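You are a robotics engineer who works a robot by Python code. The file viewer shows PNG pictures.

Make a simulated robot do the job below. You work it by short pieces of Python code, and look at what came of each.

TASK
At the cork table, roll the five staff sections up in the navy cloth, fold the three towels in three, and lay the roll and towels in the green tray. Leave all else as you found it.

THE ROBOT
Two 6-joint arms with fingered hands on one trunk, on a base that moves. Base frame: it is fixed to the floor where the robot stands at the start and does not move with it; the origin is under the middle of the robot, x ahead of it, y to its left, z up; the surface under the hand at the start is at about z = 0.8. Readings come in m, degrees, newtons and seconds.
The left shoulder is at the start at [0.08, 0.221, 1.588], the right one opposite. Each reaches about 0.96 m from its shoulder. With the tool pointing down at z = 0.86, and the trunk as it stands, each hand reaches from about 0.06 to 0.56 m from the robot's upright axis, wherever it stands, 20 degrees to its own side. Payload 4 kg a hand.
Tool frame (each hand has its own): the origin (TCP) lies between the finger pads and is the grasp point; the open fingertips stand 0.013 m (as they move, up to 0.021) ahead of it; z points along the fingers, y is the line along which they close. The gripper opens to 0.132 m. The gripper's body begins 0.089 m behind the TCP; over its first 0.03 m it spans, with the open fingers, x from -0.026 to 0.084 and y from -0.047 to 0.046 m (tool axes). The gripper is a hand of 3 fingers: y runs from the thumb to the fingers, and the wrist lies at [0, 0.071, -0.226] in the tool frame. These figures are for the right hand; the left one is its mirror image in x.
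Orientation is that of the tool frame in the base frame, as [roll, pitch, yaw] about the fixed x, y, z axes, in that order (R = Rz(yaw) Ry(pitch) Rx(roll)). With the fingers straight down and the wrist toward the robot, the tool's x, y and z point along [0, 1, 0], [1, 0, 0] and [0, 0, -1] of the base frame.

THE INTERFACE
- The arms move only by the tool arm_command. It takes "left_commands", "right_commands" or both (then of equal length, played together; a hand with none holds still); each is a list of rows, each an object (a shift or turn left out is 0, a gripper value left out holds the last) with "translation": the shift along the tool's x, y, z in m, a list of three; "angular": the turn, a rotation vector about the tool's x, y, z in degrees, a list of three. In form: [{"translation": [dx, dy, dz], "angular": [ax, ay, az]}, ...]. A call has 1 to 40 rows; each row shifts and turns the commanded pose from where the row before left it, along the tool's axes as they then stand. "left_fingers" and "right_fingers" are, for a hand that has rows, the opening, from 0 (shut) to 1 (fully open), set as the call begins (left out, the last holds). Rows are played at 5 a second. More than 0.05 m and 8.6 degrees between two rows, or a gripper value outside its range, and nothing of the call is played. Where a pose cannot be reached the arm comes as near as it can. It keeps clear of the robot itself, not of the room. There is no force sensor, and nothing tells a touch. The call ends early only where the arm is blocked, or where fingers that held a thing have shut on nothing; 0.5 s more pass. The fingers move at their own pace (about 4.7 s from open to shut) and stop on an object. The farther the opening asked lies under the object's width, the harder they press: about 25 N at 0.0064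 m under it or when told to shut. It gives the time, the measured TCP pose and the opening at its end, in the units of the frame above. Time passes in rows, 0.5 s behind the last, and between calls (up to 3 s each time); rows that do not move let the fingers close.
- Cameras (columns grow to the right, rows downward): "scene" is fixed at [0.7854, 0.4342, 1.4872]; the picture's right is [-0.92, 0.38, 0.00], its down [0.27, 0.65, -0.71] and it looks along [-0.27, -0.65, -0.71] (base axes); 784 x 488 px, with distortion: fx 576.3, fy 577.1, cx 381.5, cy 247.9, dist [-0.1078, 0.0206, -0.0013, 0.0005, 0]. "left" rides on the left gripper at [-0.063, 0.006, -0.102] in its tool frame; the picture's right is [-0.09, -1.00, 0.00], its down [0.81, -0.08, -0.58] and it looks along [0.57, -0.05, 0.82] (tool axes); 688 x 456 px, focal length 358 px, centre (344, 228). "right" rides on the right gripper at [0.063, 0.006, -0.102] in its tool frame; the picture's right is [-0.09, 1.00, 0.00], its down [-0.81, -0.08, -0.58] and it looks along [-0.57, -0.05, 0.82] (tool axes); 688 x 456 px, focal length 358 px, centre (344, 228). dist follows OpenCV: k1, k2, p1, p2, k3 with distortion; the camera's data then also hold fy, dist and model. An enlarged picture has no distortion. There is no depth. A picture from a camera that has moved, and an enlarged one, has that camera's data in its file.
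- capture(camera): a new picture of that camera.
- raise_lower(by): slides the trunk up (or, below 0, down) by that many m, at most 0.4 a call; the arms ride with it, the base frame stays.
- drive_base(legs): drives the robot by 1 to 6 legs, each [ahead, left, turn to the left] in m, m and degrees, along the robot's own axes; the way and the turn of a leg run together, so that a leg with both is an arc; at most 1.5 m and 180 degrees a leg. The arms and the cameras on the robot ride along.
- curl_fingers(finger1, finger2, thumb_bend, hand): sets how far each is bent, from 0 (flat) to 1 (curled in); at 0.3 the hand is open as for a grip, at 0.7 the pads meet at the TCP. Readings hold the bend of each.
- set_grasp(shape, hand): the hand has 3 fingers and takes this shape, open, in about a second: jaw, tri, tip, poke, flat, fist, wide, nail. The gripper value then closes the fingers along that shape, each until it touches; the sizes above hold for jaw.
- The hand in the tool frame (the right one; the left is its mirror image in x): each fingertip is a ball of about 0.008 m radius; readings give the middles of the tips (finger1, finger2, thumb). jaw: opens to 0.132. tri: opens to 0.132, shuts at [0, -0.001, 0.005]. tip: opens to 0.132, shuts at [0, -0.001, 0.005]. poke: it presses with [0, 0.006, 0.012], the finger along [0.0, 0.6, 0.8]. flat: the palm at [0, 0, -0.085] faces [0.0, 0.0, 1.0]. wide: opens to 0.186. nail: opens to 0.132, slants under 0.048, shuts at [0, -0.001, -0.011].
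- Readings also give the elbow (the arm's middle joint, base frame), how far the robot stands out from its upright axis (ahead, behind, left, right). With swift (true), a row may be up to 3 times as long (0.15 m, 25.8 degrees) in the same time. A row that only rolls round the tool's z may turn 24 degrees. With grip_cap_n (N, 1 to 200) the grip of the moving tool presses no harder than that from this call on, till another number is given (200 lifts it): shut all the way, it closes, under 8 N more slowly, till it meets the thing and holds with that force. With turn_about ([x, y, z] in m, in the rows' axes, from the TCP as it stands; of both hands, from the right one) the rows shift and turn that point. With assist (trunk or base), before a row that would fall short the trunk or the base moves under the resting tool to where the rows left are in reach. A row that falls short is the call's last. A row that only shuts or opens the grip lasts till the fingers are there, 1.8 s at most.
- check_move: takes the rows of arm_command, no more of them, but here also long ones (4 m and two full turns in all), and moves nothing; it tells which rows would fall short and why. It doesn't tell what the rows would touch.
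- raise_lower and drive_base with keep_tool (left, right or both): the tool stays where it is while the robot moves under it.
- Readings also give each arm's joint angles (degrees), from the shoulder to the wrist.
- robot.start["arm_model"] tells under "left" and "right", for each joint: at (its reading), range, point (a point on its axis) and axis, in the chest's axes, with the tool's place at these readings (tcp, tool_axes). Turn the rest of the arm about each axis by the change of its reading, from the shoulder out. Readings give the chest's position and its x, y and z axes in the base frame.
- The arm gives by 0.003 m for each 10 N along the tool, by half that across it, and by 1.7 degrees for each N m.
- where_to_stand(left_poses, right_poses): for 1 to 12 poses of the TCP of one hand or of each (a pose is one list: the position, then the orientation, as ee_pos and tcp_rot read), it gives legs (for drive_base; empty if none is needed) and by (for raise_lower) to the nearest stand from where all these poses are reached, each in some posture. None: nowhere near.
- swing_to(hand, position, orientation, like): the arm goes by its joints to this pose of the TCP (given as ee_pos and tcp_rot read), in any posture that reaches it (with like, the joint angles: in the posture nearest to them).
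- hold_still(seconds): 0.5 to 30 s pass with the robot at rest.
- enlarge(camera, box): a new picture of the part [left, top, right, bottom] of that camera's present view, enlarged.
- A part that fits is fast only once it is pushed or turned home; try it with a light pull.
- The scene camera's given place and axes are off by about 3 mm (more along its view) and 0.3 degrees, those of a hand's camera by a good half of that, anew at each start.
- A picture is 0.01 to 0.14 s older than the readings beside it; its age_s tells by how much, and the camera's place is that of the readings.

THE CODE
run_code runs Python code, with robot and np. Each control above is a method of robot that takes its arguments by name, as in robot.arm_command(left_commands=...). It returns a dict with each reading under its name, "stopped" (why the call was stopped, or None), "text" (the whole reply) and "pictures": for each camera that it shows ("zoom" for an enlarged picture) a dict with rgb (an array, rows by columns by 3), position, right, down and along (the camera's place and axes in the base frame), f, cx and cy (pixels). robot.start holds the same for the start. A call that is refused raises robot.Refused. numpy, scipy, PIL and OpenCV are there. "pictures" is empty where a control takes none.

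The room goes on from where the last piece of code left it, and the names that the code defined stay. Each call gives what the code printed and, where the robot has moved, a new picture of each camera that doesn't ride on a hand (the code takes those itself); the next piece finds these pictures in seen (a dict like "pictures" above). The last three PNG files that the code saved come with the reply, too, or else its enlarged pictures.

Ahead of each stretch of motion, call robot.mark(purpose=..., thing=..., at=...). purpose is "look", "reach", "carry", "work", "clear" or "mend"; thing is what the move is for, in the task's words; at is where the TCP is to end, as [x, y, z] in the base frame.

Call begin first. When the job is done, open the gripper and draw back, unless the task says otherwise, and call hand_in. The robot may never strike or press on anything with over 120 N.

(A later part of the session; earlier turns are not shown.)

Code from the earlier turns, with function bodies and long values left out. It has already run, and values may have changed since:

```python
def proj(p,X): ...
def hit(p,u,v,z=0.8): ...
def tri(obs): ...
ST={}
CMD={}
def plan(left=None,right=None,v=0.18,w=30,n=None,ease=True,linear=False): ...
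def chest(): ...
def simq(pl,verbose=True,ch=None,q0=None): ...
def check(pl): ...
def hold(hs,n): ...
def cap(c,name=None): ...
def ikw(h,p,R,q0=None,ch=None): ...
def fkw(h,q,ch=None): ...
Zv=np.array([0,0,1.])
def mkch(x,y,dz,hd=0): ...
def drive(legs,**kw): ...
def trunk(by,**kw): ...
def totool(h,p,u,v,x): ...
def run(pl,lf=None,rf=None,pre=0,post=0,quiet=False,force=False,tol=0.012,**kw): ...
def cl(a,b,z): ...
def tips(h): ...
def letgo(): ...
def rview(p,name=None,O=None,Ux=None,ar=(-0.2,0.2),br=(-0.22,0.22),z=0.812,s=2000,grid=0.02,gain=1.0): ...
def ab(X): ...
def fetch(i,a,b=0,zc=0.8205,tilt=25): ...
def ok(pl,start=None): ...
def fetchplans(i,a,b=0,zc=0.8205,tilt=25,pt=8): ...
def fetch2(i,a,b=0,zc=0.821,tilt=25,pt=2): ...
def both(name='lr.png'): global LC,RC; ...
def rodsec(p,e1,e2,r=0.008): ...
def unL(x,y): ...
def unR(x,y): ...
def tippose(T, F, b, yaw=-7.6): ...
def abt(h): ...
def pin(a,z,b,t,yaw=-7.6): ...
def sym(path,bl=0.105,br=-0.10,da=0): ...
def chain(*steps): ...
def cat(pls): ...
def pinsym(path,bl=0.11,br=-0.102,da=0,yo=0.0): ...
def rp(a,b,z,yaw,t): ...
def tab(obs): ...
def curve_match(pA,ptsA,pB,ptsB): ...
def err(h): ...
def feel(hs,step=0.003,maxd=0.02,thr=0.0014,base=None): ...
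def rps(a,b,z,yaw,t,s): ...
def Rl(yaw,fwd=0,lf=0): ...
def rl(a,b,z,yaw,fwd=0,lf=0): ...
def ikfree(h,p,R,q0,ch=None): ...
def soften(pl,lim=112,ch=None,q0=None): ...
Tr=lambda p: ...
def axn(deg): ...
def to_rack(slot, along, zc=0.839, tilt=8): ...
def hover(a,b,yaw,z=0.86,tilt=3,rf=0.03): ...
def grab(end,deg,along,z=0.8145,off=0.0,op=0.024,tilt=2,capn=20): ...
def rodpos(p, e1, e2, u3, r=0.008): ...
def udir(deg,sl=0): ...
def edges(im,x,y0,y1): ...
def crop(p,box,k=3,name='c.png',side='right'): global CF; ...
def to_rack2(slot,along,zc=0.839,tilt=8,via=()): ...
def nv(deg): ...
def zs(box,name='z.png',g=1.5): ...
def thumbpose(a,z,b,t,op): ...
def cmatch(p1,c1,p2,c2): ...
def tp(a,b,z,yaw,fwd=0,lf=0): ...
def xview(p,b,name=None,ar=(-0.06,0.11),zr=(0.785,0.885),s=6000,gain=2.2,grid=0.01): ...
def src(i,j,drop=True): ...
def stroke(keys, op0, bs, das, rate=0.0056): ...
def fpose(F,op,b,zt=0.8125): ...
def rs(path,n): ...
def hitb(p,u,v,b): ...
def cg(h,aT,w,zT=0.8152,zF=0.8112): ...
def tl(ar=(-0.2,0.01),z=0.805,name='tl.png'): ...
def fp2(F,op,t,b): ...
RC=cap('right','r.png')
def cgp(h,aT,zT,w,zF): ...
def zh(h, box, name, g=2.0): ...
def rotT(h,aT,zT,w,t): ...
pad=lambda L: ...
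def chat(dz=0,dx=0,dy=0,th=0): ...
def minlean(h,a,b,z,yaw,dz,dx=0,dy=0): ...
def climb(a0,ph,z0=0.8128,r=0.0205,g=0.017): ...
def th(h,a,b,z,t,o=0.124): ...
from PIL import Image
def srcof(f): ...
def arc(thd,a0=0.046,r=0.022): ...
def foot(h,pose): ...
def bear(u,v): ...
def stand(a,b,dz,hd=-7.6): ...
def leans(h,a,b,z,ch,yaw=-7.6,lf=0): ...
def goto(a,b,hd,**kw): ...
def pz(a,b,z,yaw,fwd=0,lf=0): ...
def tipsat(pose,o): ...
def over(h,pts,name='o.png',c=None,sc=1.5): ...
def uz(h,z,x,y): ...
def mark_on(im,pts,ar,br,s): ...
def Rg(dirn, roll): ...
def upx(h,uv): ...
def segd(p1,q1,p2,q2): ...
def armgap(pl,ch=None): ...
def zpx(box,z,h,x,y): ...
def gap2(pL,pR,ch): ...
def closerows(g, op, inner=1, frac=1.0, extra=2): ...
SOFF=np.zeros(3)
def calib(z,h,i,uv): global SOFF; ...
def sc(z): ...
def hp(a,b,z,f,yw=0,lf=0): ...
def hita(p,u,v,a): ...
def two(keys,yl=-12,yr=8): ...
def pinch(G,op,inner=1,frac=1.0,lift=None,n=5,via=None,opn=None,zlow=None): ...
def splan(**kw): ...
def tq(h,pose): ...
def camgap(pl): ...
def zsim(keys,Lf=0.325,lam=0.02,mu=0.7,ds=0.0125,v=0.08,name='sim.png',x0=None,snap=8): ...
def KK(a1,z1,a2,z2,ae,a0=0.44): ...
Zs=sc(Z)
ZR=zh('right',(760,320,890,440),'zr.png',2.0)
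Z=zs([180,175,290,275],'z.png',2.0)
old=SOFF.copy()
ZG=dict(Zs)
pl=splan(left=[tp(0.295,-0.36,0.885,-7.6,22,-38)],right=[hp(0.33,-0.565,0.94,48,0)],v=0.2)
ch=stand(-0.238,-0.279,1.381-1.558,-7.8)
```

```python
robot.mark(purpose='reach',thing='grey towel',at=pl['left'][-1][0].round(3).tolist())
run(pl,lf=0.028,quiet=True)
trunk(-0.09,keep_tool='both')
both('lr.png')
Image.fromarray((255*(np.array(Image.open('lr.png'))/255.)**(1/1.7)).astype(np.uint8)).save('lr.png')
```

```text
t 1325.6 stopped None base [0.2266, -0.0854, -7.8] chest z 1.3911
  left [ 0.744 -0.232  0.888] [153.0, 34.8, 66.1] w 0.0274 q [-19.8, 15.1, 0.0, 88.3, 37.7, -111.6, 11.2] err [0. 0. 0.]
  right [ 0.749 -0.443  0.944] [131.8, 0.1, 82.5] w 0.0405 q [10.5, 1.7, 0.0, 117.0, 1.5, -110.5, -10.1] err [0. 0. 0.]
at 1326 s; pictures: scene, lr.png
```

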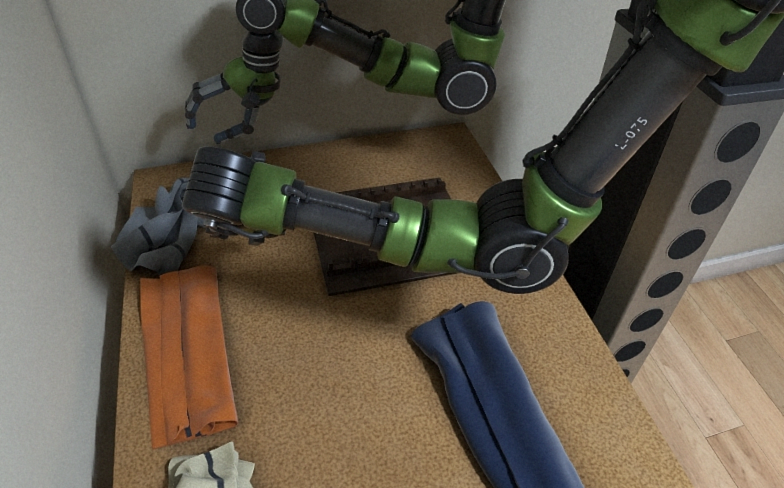

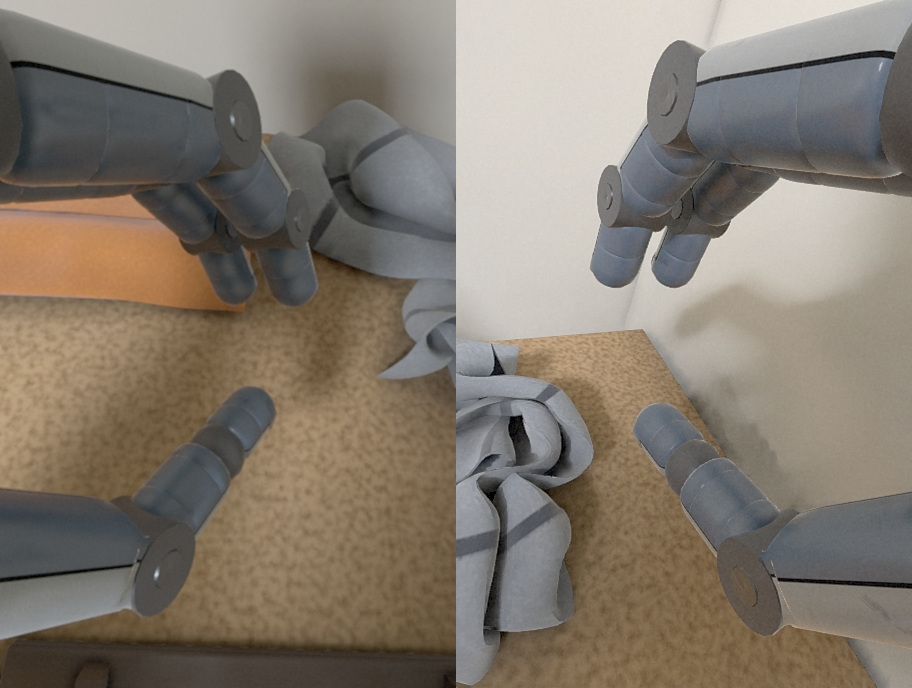

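```python
ZL=zh('left',(330,250,456,420),'zl.png',2.0)
ZR2=zh('right',(456,440,640,688),'zr.png',2.0)
```

```text
at 1326 s; pictures: zl.png, zr.png
```

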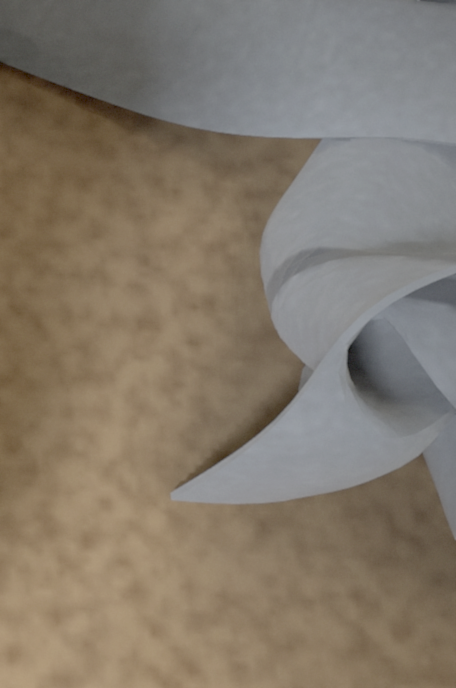

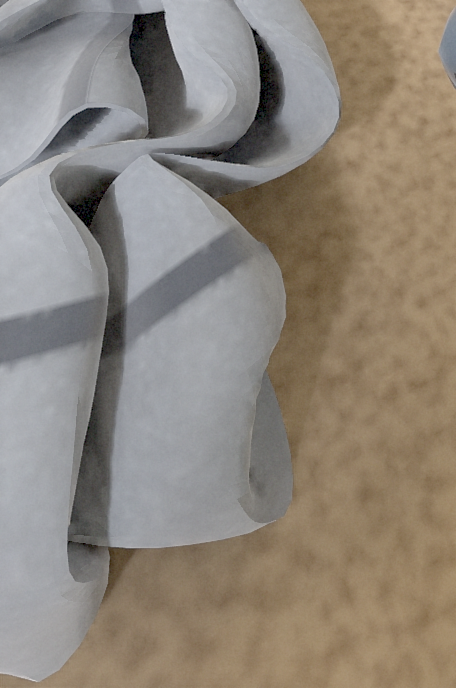

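```python
print(tab([(ZL,*uz('left',ZL,171,496)),(ZR,*uz('right',ZR,79,445)),(ZG,622,275)]),ab(hit(ZL,*uz('left',ZL,171,496),0.803)).round(3))
def cm(p1,uvs,p2,poly):
    poly=np.array(poly,float);t=np.linspace(0,len(poly)-1,120);Q=np.stack([np.interp(t,range(len(poly)),poly[:,i]) for i in range(2)],1)
    for uv in uvs:
        r=[tri([(p1,*uv),(p2,*q)]) for q in Q];i=int(np.argmin([max(e) for X,e in r]));print('  ',ab(r[i][0]).round(3),round(max(r[i][1]),4),i)
U=lambda l:[uz('left',ZL,*p) for p in l];UR=lambda l:[uz('right',ZR,*p) for p in l]
up=U([(235,452),(295,395),(345,330),(400,295),(450,277)]);lo=U([(250,503),(340,488),(420,455)])
print('upper vs right');cm(ZL,up,ZR,UR([(79,445),(120,405),(160,350),(178,300),(205,262),(205,230)]))
print('upper vs scene');cm(ZL,up,ZG,[(622,275),(612,250),(600,222),(586,202),(575,196),(545,172),(520,165)])
print('lower vs right');cm(ZL,lo,ZR,UR([(79,445),(130,435),(185,402),(207,372),(205,350),(175,325)]))
print('lower vs scene');cm(ZL,lo,ZG,[(622,275),(618,235),(612,208),(598,194),(585,192)])
```

```text
(array([ 0.307, -0.439,  0.808]), np.float64(0.0027)) [ 0.308 -0.443  0.803]
upper vs right
   [ 0.313 -0.447  0.816] 0.0 23
   [ 0.316 -0.447  0.833] 0.0001 45
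   [ 0.322 -0.449  0.843] 0.0001 66
   [ 0.328 -0.458  0.843] 0.0001 78
   [ 0.334 -0.469  0.839] 0.0 84
upper vs scene
   [ 0.308 -0.439  0.83 ] 0.0001 24
   [ 0.31  -0.437  0.848] 0.0001 46
   [ 0.316 -0.438  0.859] 0.0 75
   [ 0.321 -0.446  0.859] 0.0001 87
   [ 0.324 -0.454  0.857] 0.0001 93
lower vs right
   [ 0.306 -0.451  0.811] 0.0004 24
   [ 0.317 -0.483  0.784] 0.0003 24
   [ 0.35  -0.558  0.704] 0.0 5
lower vs scene
   [ 0.306 -0.451  0.812] 0.0 14
   [ 0.305 -0.455  0.827] 0.0 44
   [ 0.308 -0.462  0.835] 0.0 79
at 1326 s; pictures: none, as the robot has not moved
```

```python
GL=tp(0.308,-0.458,0.8235,-7.6,14,-56)
pre=(GL[0]-GL[1][:,2]*0.028,GL[1])
pl=splan(left=[pre],v=0.12);simq(pl);print(ok(pl))
robot.mark(purpose='reach',thing='grey towel',at=GL[0].round(3).tolist())
run(pl,lf=0.022)
LC=cap('left');LC['rgb']=(255*(LC['rgb']/255.)**(1/1.7)).astype(np.uint8)
over('left',tipsat(GL,0.022),'ol.png')
```

```text
left n 6 maxerr 0.0000@3 qmin [ -21.   16.    0.   54.   39. -111.   -7.] qmax [-20.  27.   0.  86.  52. -99.  10.] maxstep 9.0 end elbow/wrist [[0.51, 0.03, 1.07], [0.81, -0.13, 0.98]]
OK
t 1327.3 stopped None base [0.2266, -0.0854, -7.8] chest z 1.3912
  left [ 0.743 -0.308  0.841] [155.6, 53.6, 62.3] w 0.0217 q [-20.8, 25.8, 0.0, 55.7, 52.2, -99.6, -6.6] err [-0.  -0.1 -0.4]
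  right [ 0.749 -0.443  0.944] [131.8, 0.1, 82.5] w 0.0405 q [10.5, 1.6, 0.0, 117.0, 1.5, -110.4, -10.1] err [-0.3  0.  -0.5]
at 1327 s; pictures: scene, ol.png
```

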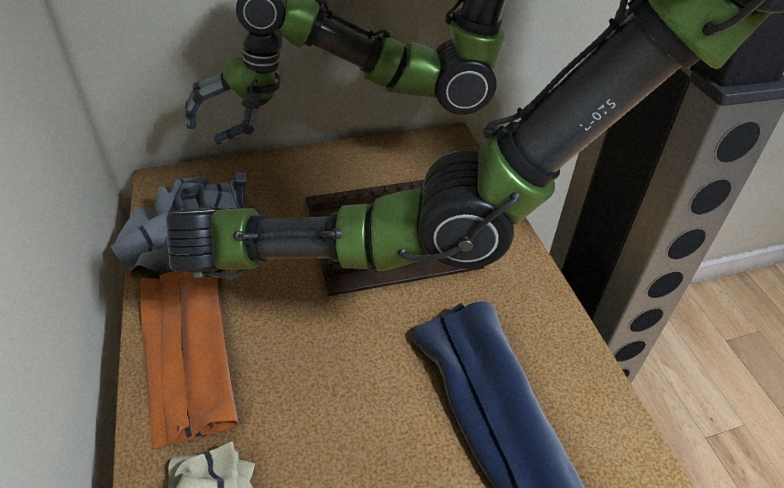

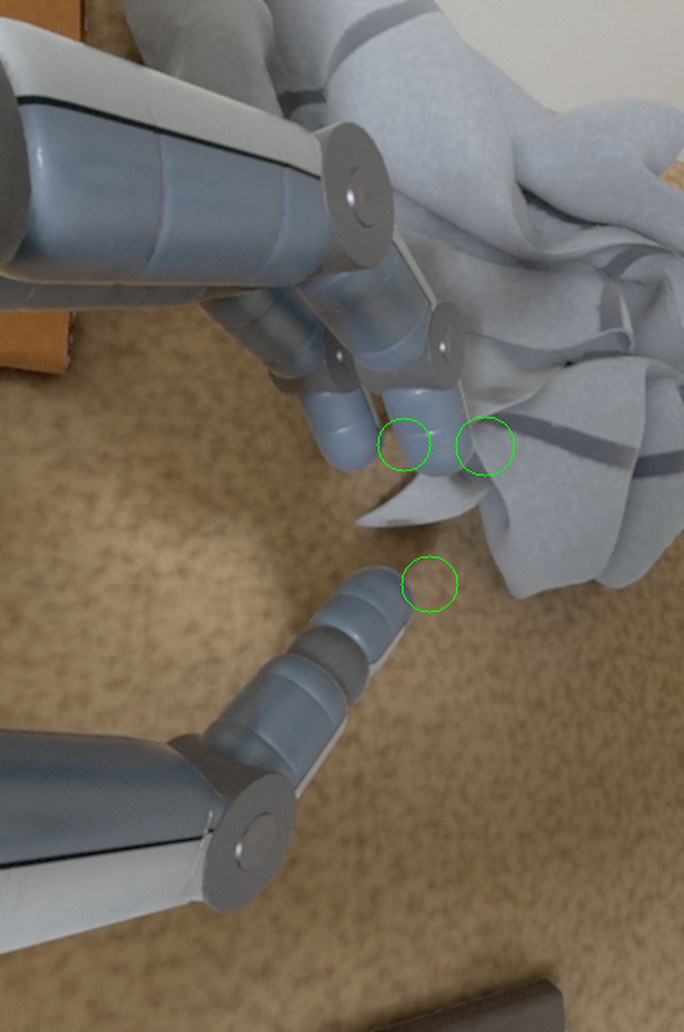

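```python
GL=tp(0.313,-0.459,0.822,-7.6,14,-56)
mid=(GL[0]-GL[1][:,2]*0.02-Zv*0.002,GL[1])
run(plan(left=[mid,GL],n=5),quiet=True);print(abt('left'),err('left'))
LC=cap('left');Image.fromarray(np.rot90((255*(LC['rgb']/255.)**(1/1.7)).astype(np.uint8),-1)).save('l0.png')
run(hold(['left'],6),lf=0,quiet=True,grip_cap_n=22);print(ST['left_fingertips'])
robot.mark(purpose='work',thing='grey towel',at=cl(0.295,-0.43,0.86).round(3).tolist())
run(splan(left=[tp(0.298,-0.435,0.858,-7.6,18,-50)],n=4));print(ST['left_fingertips'])
both('lr.png');Image.fromarray((255*(np.array(Image.open('lr.png'))/255.)**(1/1.7)).astype(np.uint8)).save('lr.png')
```

```text
[[0.3282, -0.4656, 0.8356], [0.3344, -0.4524, 0.8165], [0.293, -0.4589, 0.8171]] [ 0. -0. -0.]
[[-0.012, 0.0, 0.0038], [0.0114, 0.0029, 0.0049], [-0.0003, -0.002, 0.0033]]
t 1332.5 stopped None base [0.2266, -0.0854, -7.8] chest z 1.3912
  left [ 0.737 -0.308  0.86 ] [152.8, 46.6, 62.0] w 0.0 q [-23.2, 21.5, 0.0, 69.1, 47.0, -100.9, 2.4] err [ 0.5 -0.  -1.1]
  right [ 0.749 -0.443  0.943] [131.8, 0.1, 82.5] w 0.0405 q [10.5, 1.6, 0.0, 117.0, 1.5, -110.4, -10.1] err [-0.1  0.  -0.7]
[[-0.012, 0.0, 0.0038], [0.0114, 0.0029, 0.0049], [-0.0003, -0.002, 0.0033]]
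at 1333 s; pictures: scene, l0.png, lr.png
```

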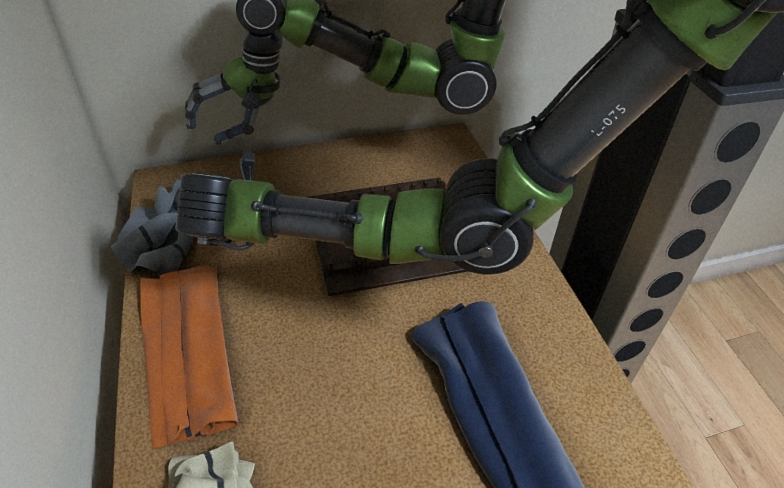

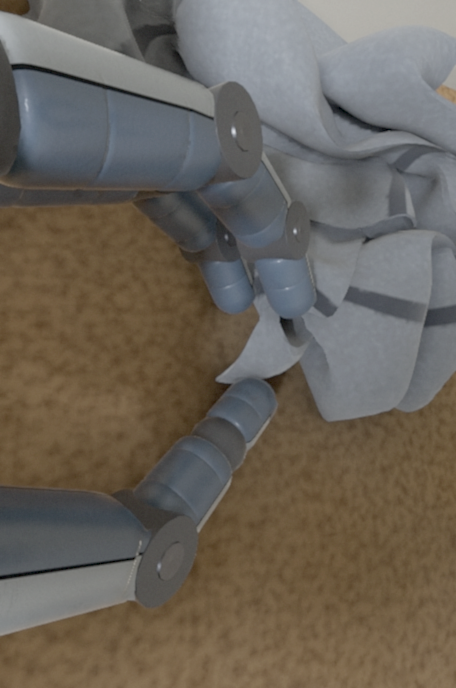

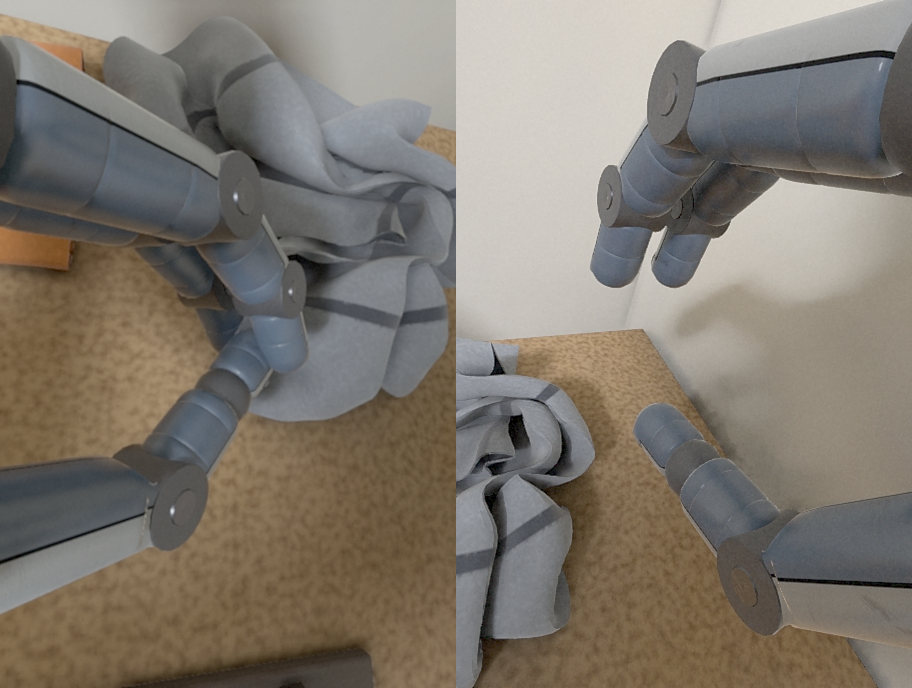

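```python
ZL=zh('left',(170,240,350,440),'zl.png',2.0)
Z=zs([150,150,290,280],'z.png',2.0)
```

```text
at 1333 s; pictures: zl.png, z.png
```

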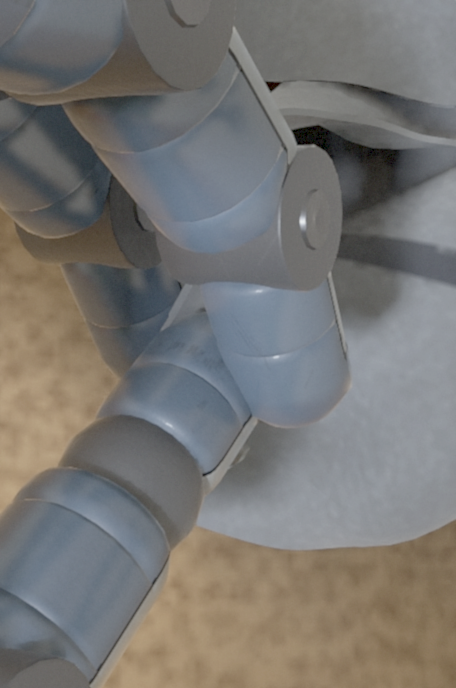

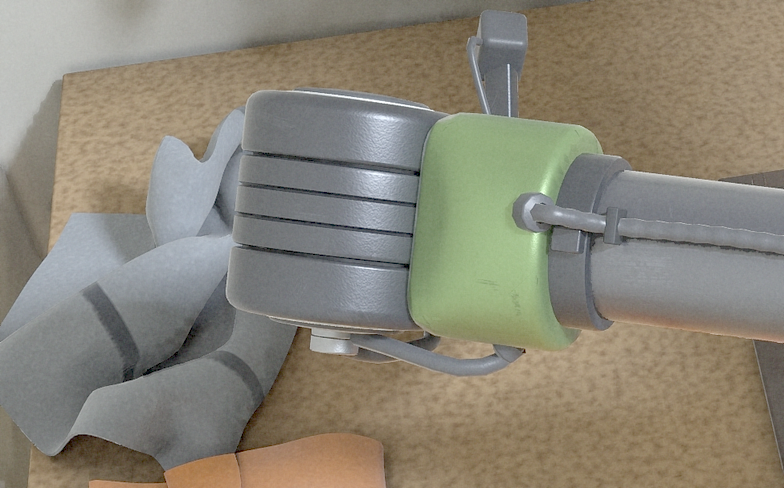

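```python
robot.mark(purpose='work',thing='grey towel',at=cl(0.275,-0.385,0.88).round(3).tolist())
run(splan(left=[tp(0.275,-0.385,0.875,-7.6,22,-42)],v=0.1));print(ST['left_fingertips'])
both('lr.png');Image.fromarray((255*(np.array(Image.open('lr.png'))/255.)**(1/1.7)).astype(np.uint8)).save('lr.png')
```

```text
t 1334.0 stopped None base [0.2266, -0.0854, -7.8] chest z 1.3912
  left [ 0.721 -0.256  0.878] [151.1, 38.3, 63.7] w 0.0 q [-22.1, 13.0, 0.0, 87.7, 40.4, -107.1, 9.8] err [ 0.8 -0.1 -0.2]
  right [ 0.749 -0.443  0.944] [131.8, 0.1, 82.5] w 0.0405 q [10.5, 1.6, 0.0, 116.9, 1.5, -110.4, -10.1] err [-0.2  0.1 -0.6]
[[-0.012, 0.0, 0.0038], [0.0114, 0.0029, 0.0049], [-0.0003, -0.002, 0.0033]]
at 1334 s; pictures: scene, lr.png
```

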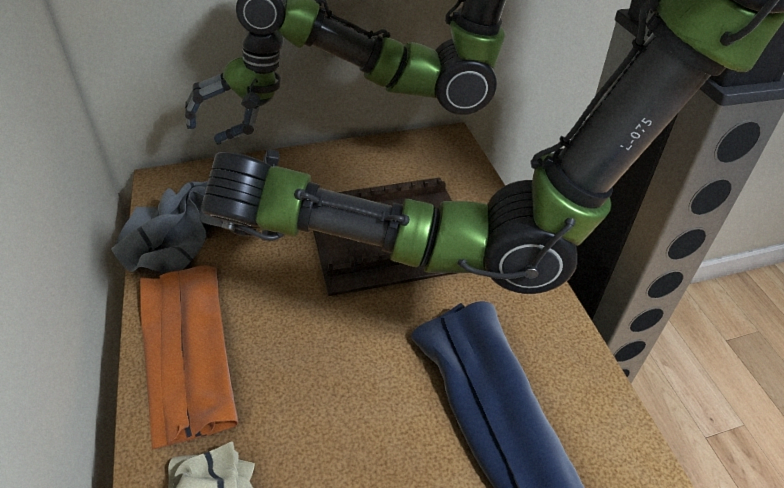

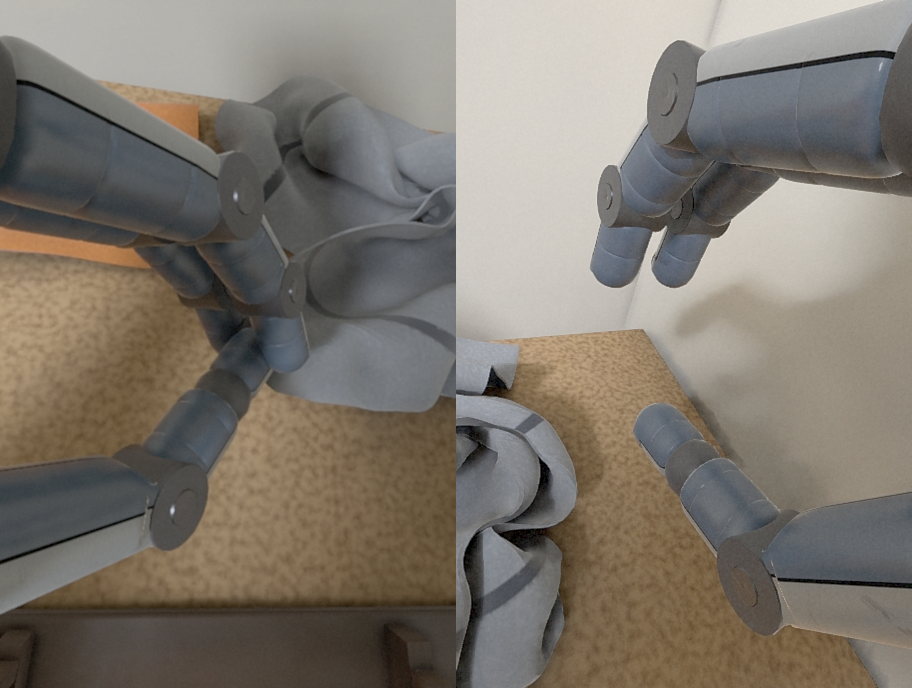

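```python
pl=splan(left=[tp(0.25,-0.26,0.865,-7.6,24,-28)],right=[hp(0.29,-0.50,0.905,40,0)],v=0.1)
simq(pl);print(ok(pl),armgap(pl),camgap(pl).min())
robot.mark(purpose='work',thing='grey towel',at=pl['left'][-1][0].round(3).tolist())
run(pl);print(ST['left_fingertips'])
def bothg(g=1.7,name='lr.png'):
    both(name);Image.fromarray((255*(np.array(Image.open(name))/255.)**(1/g)).astype(np.uint8)).save(name)
bothg()
Z=zs([100,150,320,300],'z.png',2.0)
```

```text
left n 9 maxerr 0.0000@0 qmin [ -22.    1.    0.   87.   28. -112.   10.] qmax [ -14.   13.    0.  105.   40. -108.   11.] maxstep 3.0 end elbow/wrist [[0.38, 0.11, 1.02], [0.69, -0.01, 1.07]]
right n 9 maxerr 0.0001@1 qmin [   1.   -3.    0.  116.    0. -112.  -10.] qmax [  10.    2.    0.  118.    1. -110.   -1.] maxstep 1.0 end elbow/wrist [[0.29, -0.31, 1.02], [0.62, -0.36, 1.12]]
OK 0.258 0.145
t 1337.3 stopped None base [0.2266, -0.0854, -7.8] chest z 1.3912
  left [ 0.71  -0.13   0.868] [148.3, 26.3, 70.5] w 0.0 q [-14.1, 0.0, 0.0, 106.1, 28.5, -111.4, 9.6] err [-1.1 -0.3 -0.8]
  right [ 0.717 -0.374  0.909] [136.8, 0.0, 82.4] w 0.0405 q [0.6, -4.0, 0.0, 118.5, 0.0, -111.3, -0.6] err [-0.5  0.2 -0. ]
[[-0.012, 0.0, 0.0038], [0.0114, 0.0018, 0.0046], [-0.0003, -0.002, 0.0033]]
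at 1337 s; pictures: scene, lr.png, z.png
```

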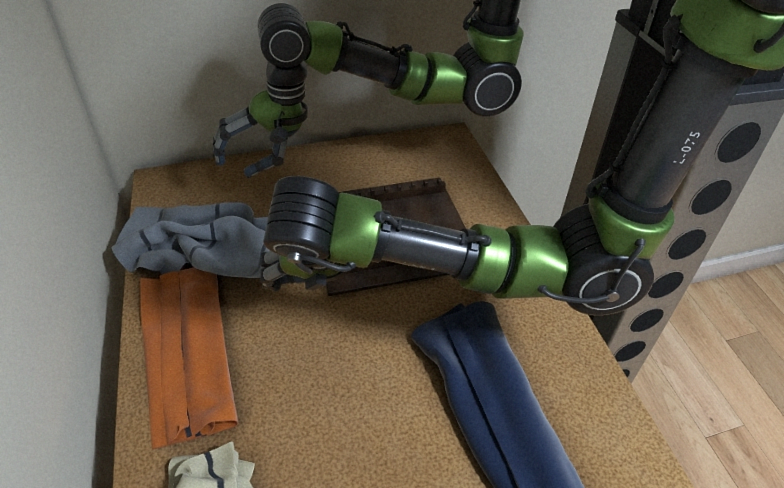

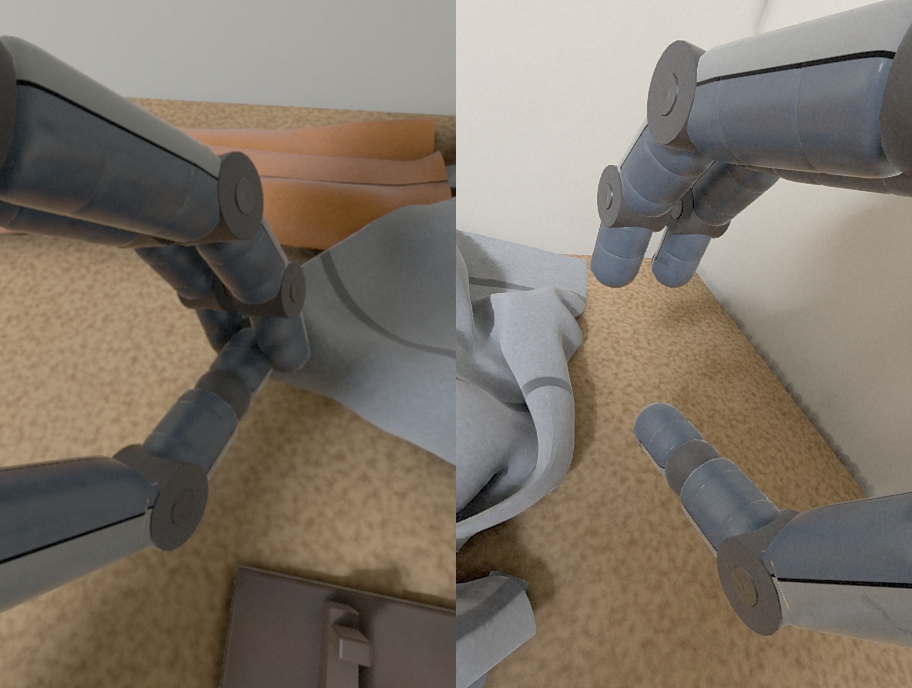

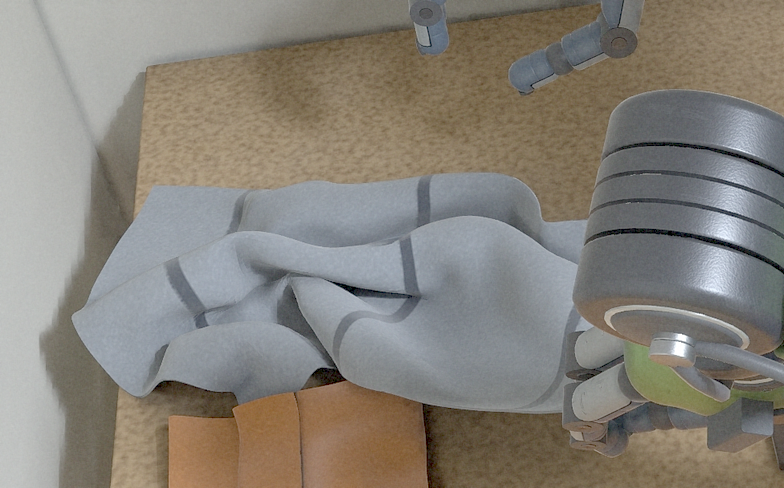

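```python
for xy in[(535,635),(495,572),(470,686),(586,258)]: print(xy,ab(hit(RC,*unR(*xy),0.808)).round(3))
for ba,cz in((-0.238,1.391),(-0.238,1.50),(-0.33,1.391),(-0.33,1.48),(-0.33,1.55)):
    ch=stand(ba,-0.279,cz-1.558,-7.8);print('stand',ba,cz)
    for n_,h,ps in[('Lhigh','left',tp(0.23,-0.48,1.12,-7.6,45,-45)),('Lnow','left',CMD['left']),('Rnow','right',CMD['right']),('Rpre','right',tp(0.13,-0.50,0.90,-97.6,55,0)),('Rg','right',tp(0.235,-0.49,0.845,-97.6,58,0)),('Rtab','right',hp(0.26,-0.52,0.808,1,0))]:
        q,e=ikw(h,*ps,None,ch);print('   ',n_,q.round(),round(e,4))
```

```text
(535, 635) [ 0.236 -0.458  0.808]
(495, 572) [ 0.262 -0.449  0.808]
(470, 686) [ 0.232 -0.437  0.808]
(586, 258) [ 0.477 -0.555  0.808]
stand -0.238 1.391
    Lhigh [ -39.   20.    0.  119.   32. -115.   27.] 0.0104
    Lnow [ -14.    1.    0.  105.   28. -112.    9.] 0.0002
    Rnow [   0.   -3.    0.  117.    0. -111.   -0.] 0.0001
    Rpre [ 35. -40.   0. 128.  64. -81.  27.] 0.0
    Rg [ 17. -25.   0. 110.  66. -62.  29.] 0.0
    Rtab [   3.   17.    0.   82.   -2. -115.   -4.] 0.1506
stand -0.238 1.5
    Lhigh [ -39.   11.    0.  111.   29. -101.   18.] 0.0001
    Lnow [-14.   1.   0.  86.  26. -96.   0.] 0.0
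    Rnow [  0.  -5.   0. 101.   0. -93.  -0.] 0.0
    Rpre [ 35. -36.   0. 108.  67. -74.  12.] 0.0001
    Rg [ 17. -20.   0.  87.  76. -56.  10.] 0.0
    Rtab [   3.   21.    0.   54.   -2. -114.   -3.] 0.0
stand -0.33 1.391
    Lhigh [ -32.   29.    0.  103.   33. -114.   19.] 0.0
    Lnow [ -11.   15.    0.   87.   27. -110.    5.] 0.0
    Rnow [   0.   11.    0.  101.    0. -109.   -0.] 0.0
    Rpre [ 20. -27.   0. 122.  60. -71.  40.] 0.0
    Rg [ 12. -12.   0. 100.  63. -59.  35.] 0.0001
    Rtab [   2.   34.    0.   52.   -2. -115.   -3.] 0.0678
stand -0.33 1.48
    Lhigh [ -32.   22.    0.   97.   31. -103.   12.] 0.0001
    Lnow [-11.  15.   0.  72.  26. -97.  -2.] 0.0
    Rnow [  0.   9.   0.  89.   0. -94.  -0.] 0.0
    Rpre [ 20. -25.   0. 106.  65. -65.  26.] 0.0
    Rg [ 12.  -8.   0.  81.  73. -53.  18.] 0.0
    Rtab [  2.  52.   0.   2.  -1. -93.  -2.] 0.0114
stand -0.33 1.55
    Lhigh [-32.  19.   0.  90.  30. -94.   7.] 0.0
    Lnow [-11.  19.   0.  54.  26. -84.  -8.] 0.0
    Rnow [  0.  10.   0.  76.   0. -82.  -0.] 0.0002
    Rpre [ 20. -21.   0.  91.  71. -60.  15.] 0.0
    Rg [ 12.  -2.   0.  61.  83. -50.   1.] 0.0
    Rtab [  2.  48.   0.   2.  -1. -89.  -2.] 0.0554
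at 1337 s; pictures: none, as the robot has not moved
```

```python
robot.mark(purpose='work',thing='grey towel',at=cl(0.225,-0.46,1.115).round(3).tolist())
trunk(0.11)
pl=splan(left=[tp(0.24,-0.35,1.06,-7.6,36,-36),tp(0.225,-0.46,1.115,-7.6,45,-45)],right=[tp(0.19,-0.54,0.97,-50,48,0),tp(0.11,-0.525,0.92,-97.6,52,0)],v=0.15,w=36)
r=simq(pl);print(ok(pl),armgap(pl),camgap(pl).min())
print('right elbow/wrist b min',min(ab(x)[1] for e in r['right'][2] for x in e))
```

```text
t 1339.3 stopped None base [0.2266, -0.0854, -7.8] chest z 1.5013
  left [ 0.71  -0.13   0.978] [148.3, 26.3, 70.5] w 0.0 q [-14.1, -0.1, 0.0, 106.0, 28.5, -111.3, 9.6] err [0. 0. 0.]
  right [ 0.718 -0.374  1.018] [136.8, 0.0, 82.3] w 0.0405 q [0.6, -4.0, 0.0, 118.3, 0.0, -111.1, -0.6] err [0. 0. 0.]
left n 16 maxerr 0.0002@14 qmin [ -37.    1.    0.  106.   29. -112.   10.] qmax [ -15.    8.    0.  115.   31. -102.   17.] maxstep 2.0 end elbow/wrist [[0.4, 0.06, 1.14], [0.62, -0.16, 1.28]]
right n 16 maxerr 0.0001@0 qmin [   2.  -36.    0.  113.    1. -110.   -0.] qmax [ 49.  -4.   0. 123.  61. -89.  12.] maxstep 5.0 end elbow/wrist [[0.17, -0.15, 1.18], [0.35, -0.42, 1.06]]
right hand would fall short: row 8, 9, 10, 11, 12, 13, 14, 15 (row 8: the arm would meet the robot's body; short by 0.005 m and 2.0 degrees; the last pose is in reach with the trunk moved by -0.7 m; with assist the robot looks for a place from which the rows a 0.272 0.173
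right elbow/wrist b min -0.6066879226841524
at 1339 s; pictures: scene
```

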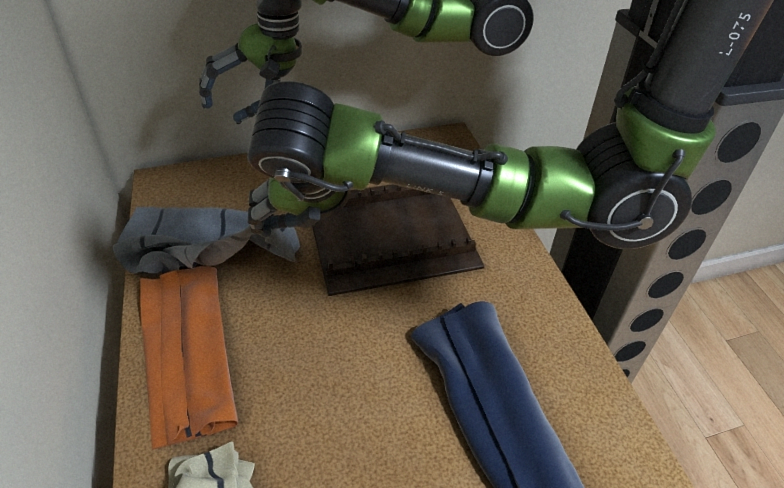

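```python
bothg()
Z=zs([100,150,340,300],'z.png',2.0)
```

```text
at 1339 s; pictures: lr.png, z.png
```

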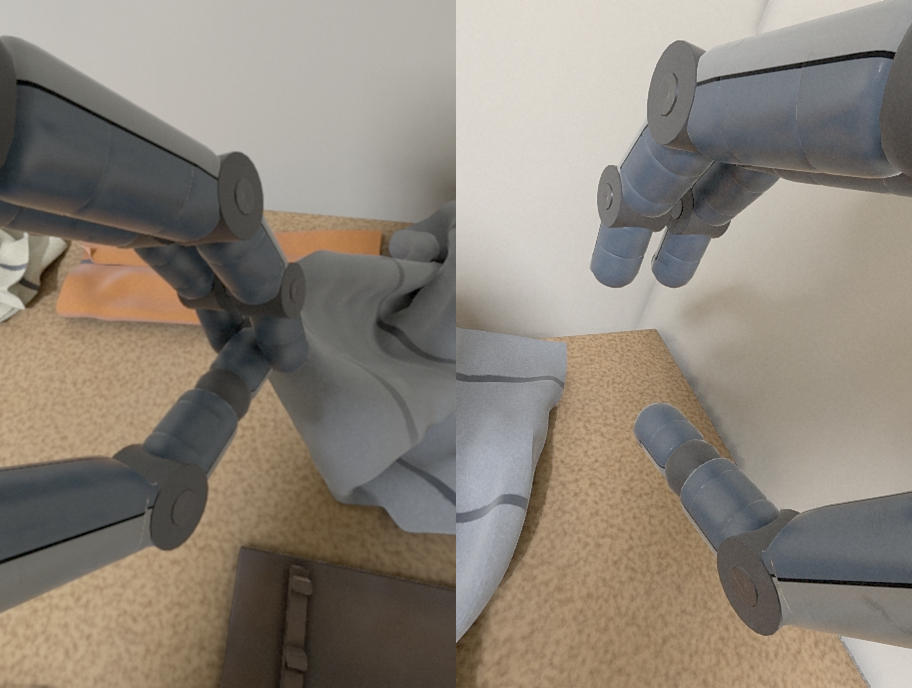

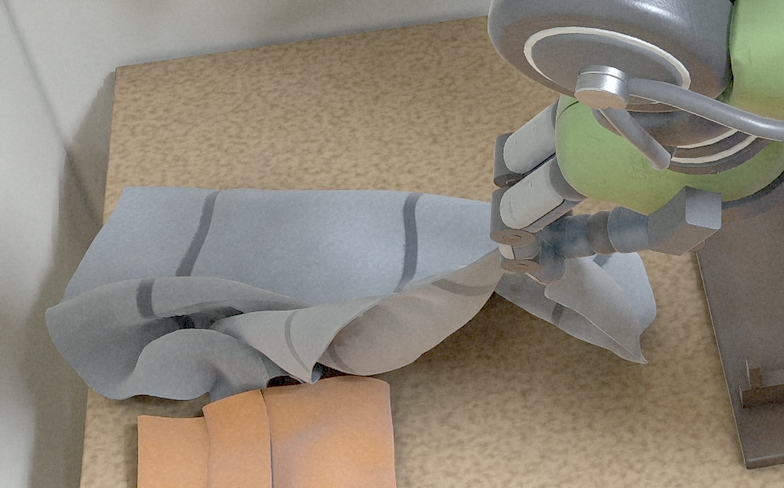

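```python
Zs=sc(Z)
for uv in[(645,362),(655,300),(640,255),(560,318),(500,292),(410,195),(215,192),(125,187)]: print(uv,ab(hit(Zs,*uv,0.804)).round(3))
Z2=zs([245,215,315,275],'z.png',2.0)
ZL=zh('left',(300,400,456,570),'zl.png',2.0)
```

```text
(645, 362) [ 0.214 -0.35   0.804]
(655, 300) [ 0.201 -0.394  0.804]
(640, 255) [ 0.204 -0.431  0.804]
(560, 318) [ 0.252 -0.393  0.804]
(500, 292) [ 0.281 -0.422  0.804]
(410, 195) [ 0.323 -0.515  0.804]
(215, 192) [ 0.43  -0.546  0.804]
(125, 187) [ 0.48  -0.564  0.804]
at 1339 s; pictures: z.png, zl.png
```

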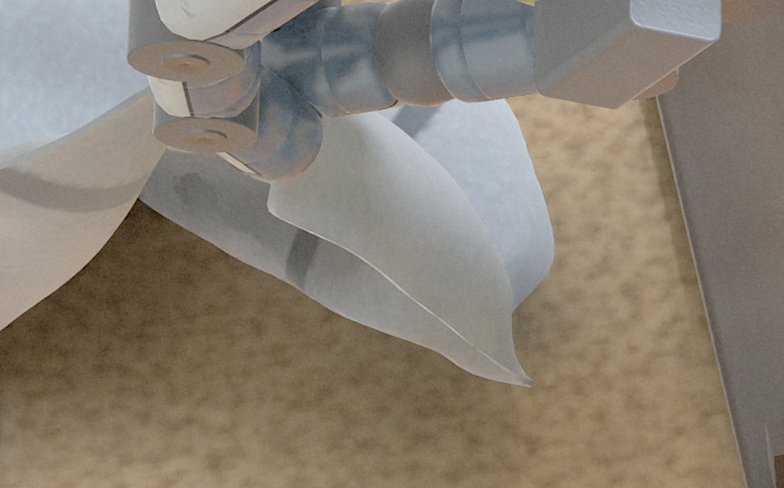

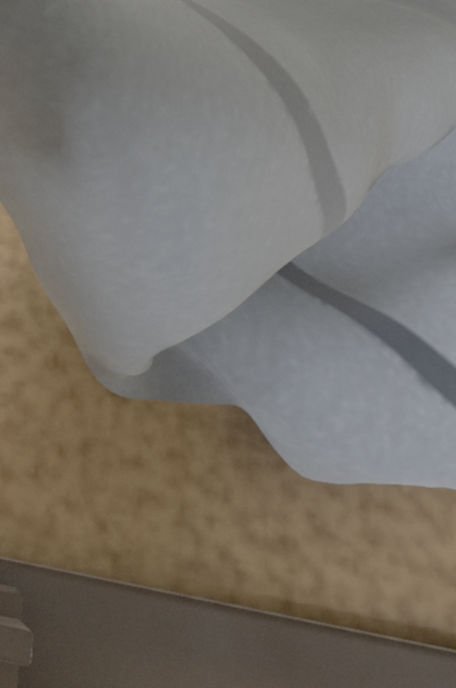

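```python
robot.mark(purpose='reach',thing='grey towel',at=cl(0.12,-0.52,0.92).round(3).tolist())
goto(-0.33,-0.279,-7.7,keep_tool='left')
pl=splan(left=[tp(0.24,-0.35,1.06,-7.6,34,-34),tp(0.225,-0.45,1.115,-7.6,42,-42)],right=[tp(0.15,-0.53,0.975,-50,48,0),tp(0.11,-0.51,0.93,-92,50,0)],v=0.15,w=36)
r=simq(pl);print(ok(pl),armgap(pl),camgap(pl).min())
print('right elbow/wrist b min',min(ab(x)[1] for e in r['right'][2] for x in e))
```

```text
leg [-0.092 -0.001  0.1  ]
t 1341.9 stopped None base [0.1392, -0.0719, -7.4] chest z 1.5013
  left [ 0.712 -0.129  0.977] [148.3, 26.3, 70.7] w 0.0 q [-11.3, 13.6, 0.0, 89.2, 27.7, -109.8, 5.5] err [0. 0. 0.]
  right [ 0.628 -0.361  1.018] [136.8, 0.0, 82.6] w 0.0405 q [0.6, -4.0, 0.0, 118.5, 0.0, -111.2, -0.6] err [0. 0. 0.]
took 2.6 [-0.327 -0.277  0.   ]
left n 15 maxerr 0.0002@13 qmin [ -31.   14.    0.   89.   28. -112.    6.] qmax [ -12.   19.    0.   99.   31. -105.   14.] maxstep 2.0 end elbow/wrist [[0.37, 0.04, 1.16], [0.62, -0.16, 1.29]]
right n 15 maxerr 0.0001@14 qmin [   2.  -26.    0.  112.    1. -111.   -0.] qmax [ 25.  -4.   0. 119.  57. -74.  30.] maxstep 5.0 end elbow/wrist [[0.08, -0.23, 1.15], [0.36, -0.41, 1.08]]
right hand would fall short: row 13, 14 (row 13: the arm would meet the robot's body; short by 0.011 m and 7.0 degrees; the last pose is in reach with the trunk moved by 0.05 m; with assist the robot looks for a place from which the rows are in reach) 0.261 0.182
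right elbow/wrist b min -0.5904314513096615
at 1342 s; pictures: scene
```

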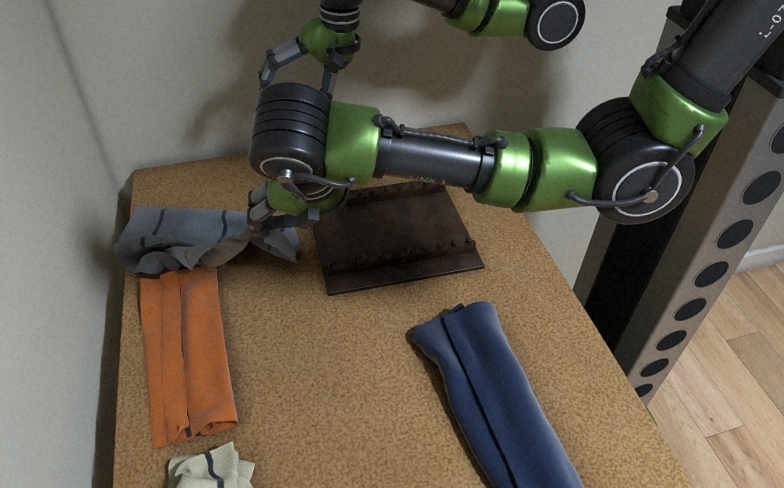

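```python
pl=splan(left=[tp(0.245,-0.35,1.06,-7.6,34,-34),tp(0.24,-0.44,1.115,-7.6,42,-42)],right=[tp(0.16,-0.52,0.975,-50,46,0),tp(0.13,-0.49,0.93,-90,46,0)],v=0.15,w=36)
s=ok(pl);print(s,armgap(pl),camgap(pl).min())
if s=='OK':
    robot.mark(purpose='work',thing='grey towel',at=pl['left'][-1][0].round(3).tolist())
    run(pl);print(ST['left_fingertips'])
    LC=cap('left');RC=cap('right');Image.fromarray((255*(RC['rgb']/255.)**(1/1.7)).astype(np.uint8)).save('r.png')
    Z=zs([90,100,370,300],'z.png',2.0)
```

```text
OK 0.247 0.171
t 1345.5 stopped None base [0.1393, -0.0719, -7.4] chest z 1.5013
  left [ 0.676 -0.305  1.119] [129.5, 29.9, 51.2] w 0.0 q [-28.6, 20.0, 0.0, 98.4, 31.0, -105.3, 12.0] err [-0.7  0.2  0.8]
  right [ 0.559 -0.343  0.934] [172.1, -45.5, 3.1] w 0.0405 q [16.3, -23.8, 0.0, 112.5, 52.0, -71.9, 39.7] err [-0.9  0.2  0.2]
[[-0.012, 0.0, 0.0038], [0.0116, 0.0034, 0.0053], [-0.0003, -0.002, 0.0033]]
at 1346 s; pictures: scene, r.png, z.png
```

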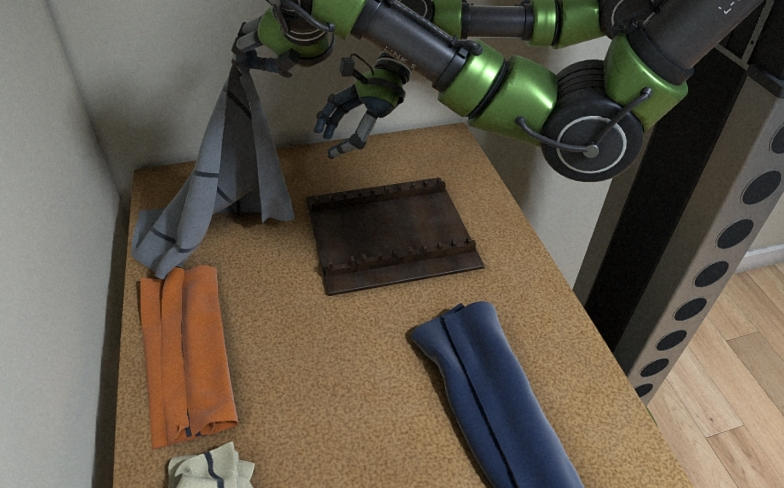

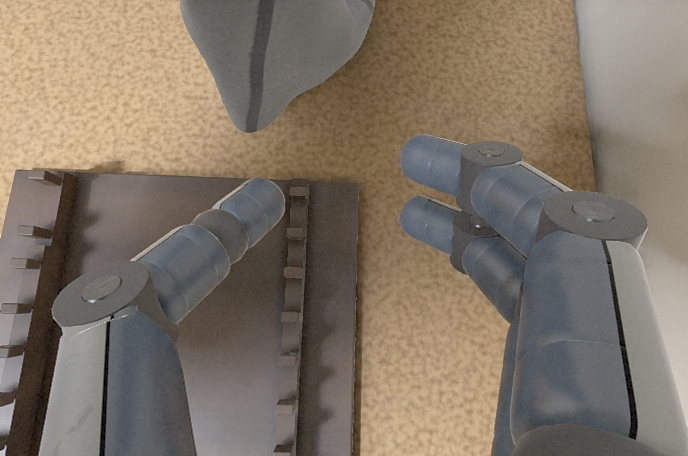

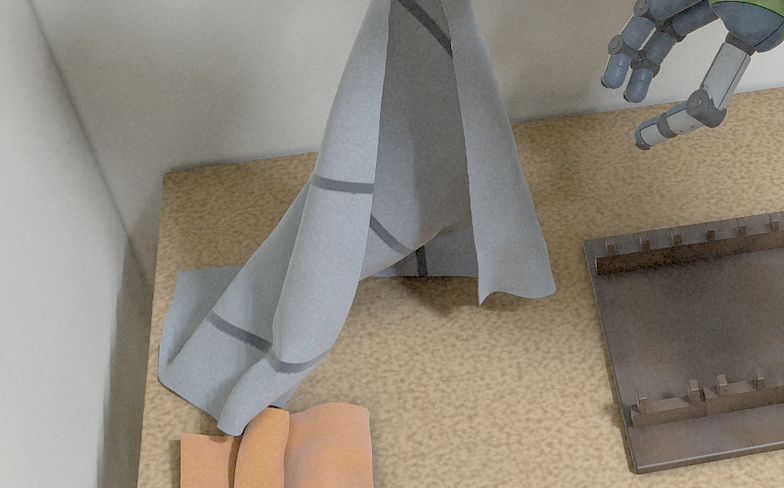

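```python
Image.fromarray(np.rot90((255*(LC['rgb']/255.)**(1/1.9)).astype(np.uint8),-1)).resize((684,1032),Image.LANCZOS).save('l.png')
Z2=zs([195,30,335,240],'z.png',2.2)
print(Z2['rgb'].shape)
print([np.round(proj(Z,t),1) for t in tips('right')])
```

```text
(488, 784, 3)
[array([608.3,  81.8]), array([632. ,  97.7]), array([645.7, 138.8])]
at 1348 s; pictures: l.png, z.png
```

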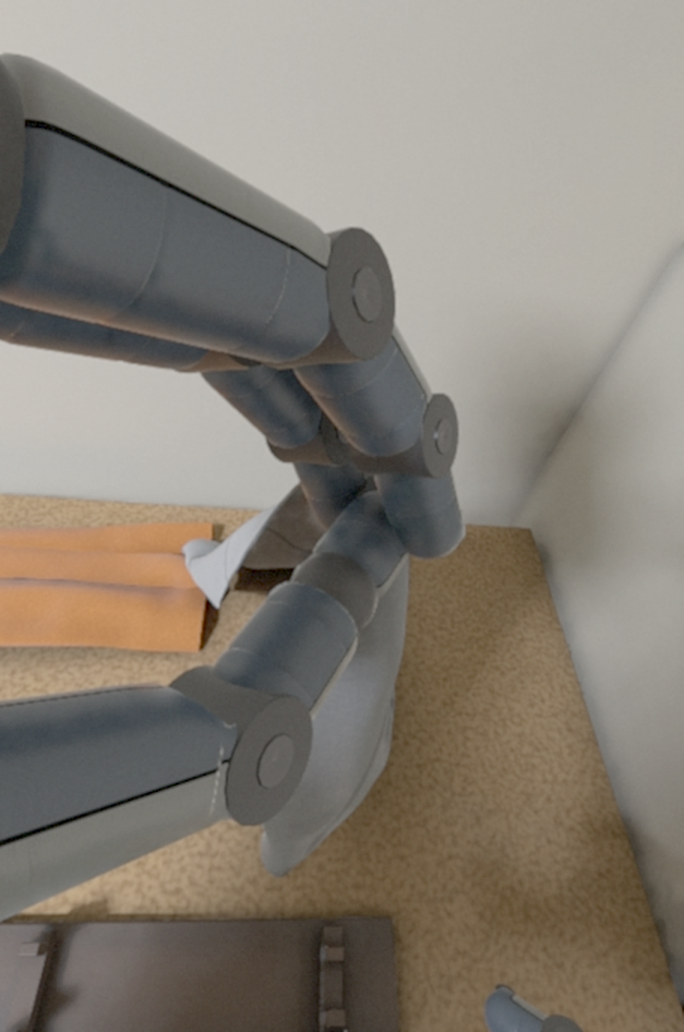

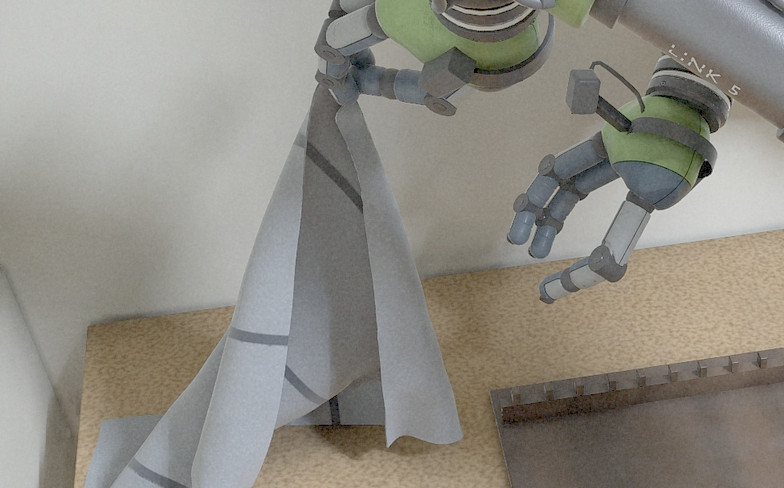

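```python
calib(Z,'right',2,(645,135));Zs=sc(Z)
print('fold',tab([(Zs,550,293),(RC,250,130),(LC,*unL(275/1.5,870/1.5))]))
for z in(0.82,0.83,0.84,0.85): 
    X=hit(Zs,480,303,z);print(z,ab(X).round(3),np.linalg.norm(X-tips('left')[2]).round(3))
print('R cam left silhouette',[ab(hit(RC,*uv,0.835)).round(3).tolist() for uv in[(235,120),(210,70),(185,25)]],'right',[ab(hit(RC,*uv,0.835)).round(3).tolist() for uv in[(295,95),(345,65),(372,20)]])
for yw,fwd,lf in((0,30,-45),(0,15,-45),(0,0,-40),(-30,10,-40),(-30,0,-30),(-45,0,-25),(-60,-10,-20),(-90,-20,0),(-90,-10,-15)):
    q,e=ikw('right',*tp(0.25,-0.42,0.845,-7.6+yw,fwd,lf),None,chest());print(yw,fwd,lf,q.round(),round(e,4))
```

```text
scene offset (a,b) 0.0004 0.0046
fold (array([ 0.203, -0.43 ,  0.827]), np.float64(0.0051))
0.82 [ 0.258 -0.44   0.82 ] 0.296
0.83 [ 0.257 -0.429  0.83 ] 0.287
0.84 [ 0.257 -0.418  0.84 ] 0.277
0.85 [ 0.257 -0.406  0.85 ] 0.268
R cam left silhouette [[0.206, -0.422, 0.835], [0.241, -0.402, 0.835], [0.274, -0.382, 0.835]] right [[0.225, -0.459, 0.835], [0.249, -0.491, 0.835], [0.285, -0.509, 0.835]]
0 30 -45 [-26.  39.   0.  19. -21. -90.  59.] 0.0
0 15 -45 [ -24.   38.    0.   25.  -17. -106.   49.] 0.0327
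0 0 -40 [ -21.   41.    0.   22.  -13. -115.   37.] 0.0592
-30 10 -40 [-20.  42.   0.  20.  -5. -90.  65.] 0.0002
-30 0 -30 [-16.  42.   0.  22.   3. -99.  55.] 0.0126
-45 0 -25 [-13.  37.   0.  34.  11. -96.  63.] 0.0
-60 -10 -20 [ -9.  56.   0.   2.  20. -78.  65.] 0.0043
-90 -20 0 [ -0.  54.   0.   2.  41. -76.  78.] 0.0082
-90 -10 -15 [ -7.  30.   0.  46.  26. -84.  95.] 0.0
at 1348 s; pictures: none, as the robot has not moved
```

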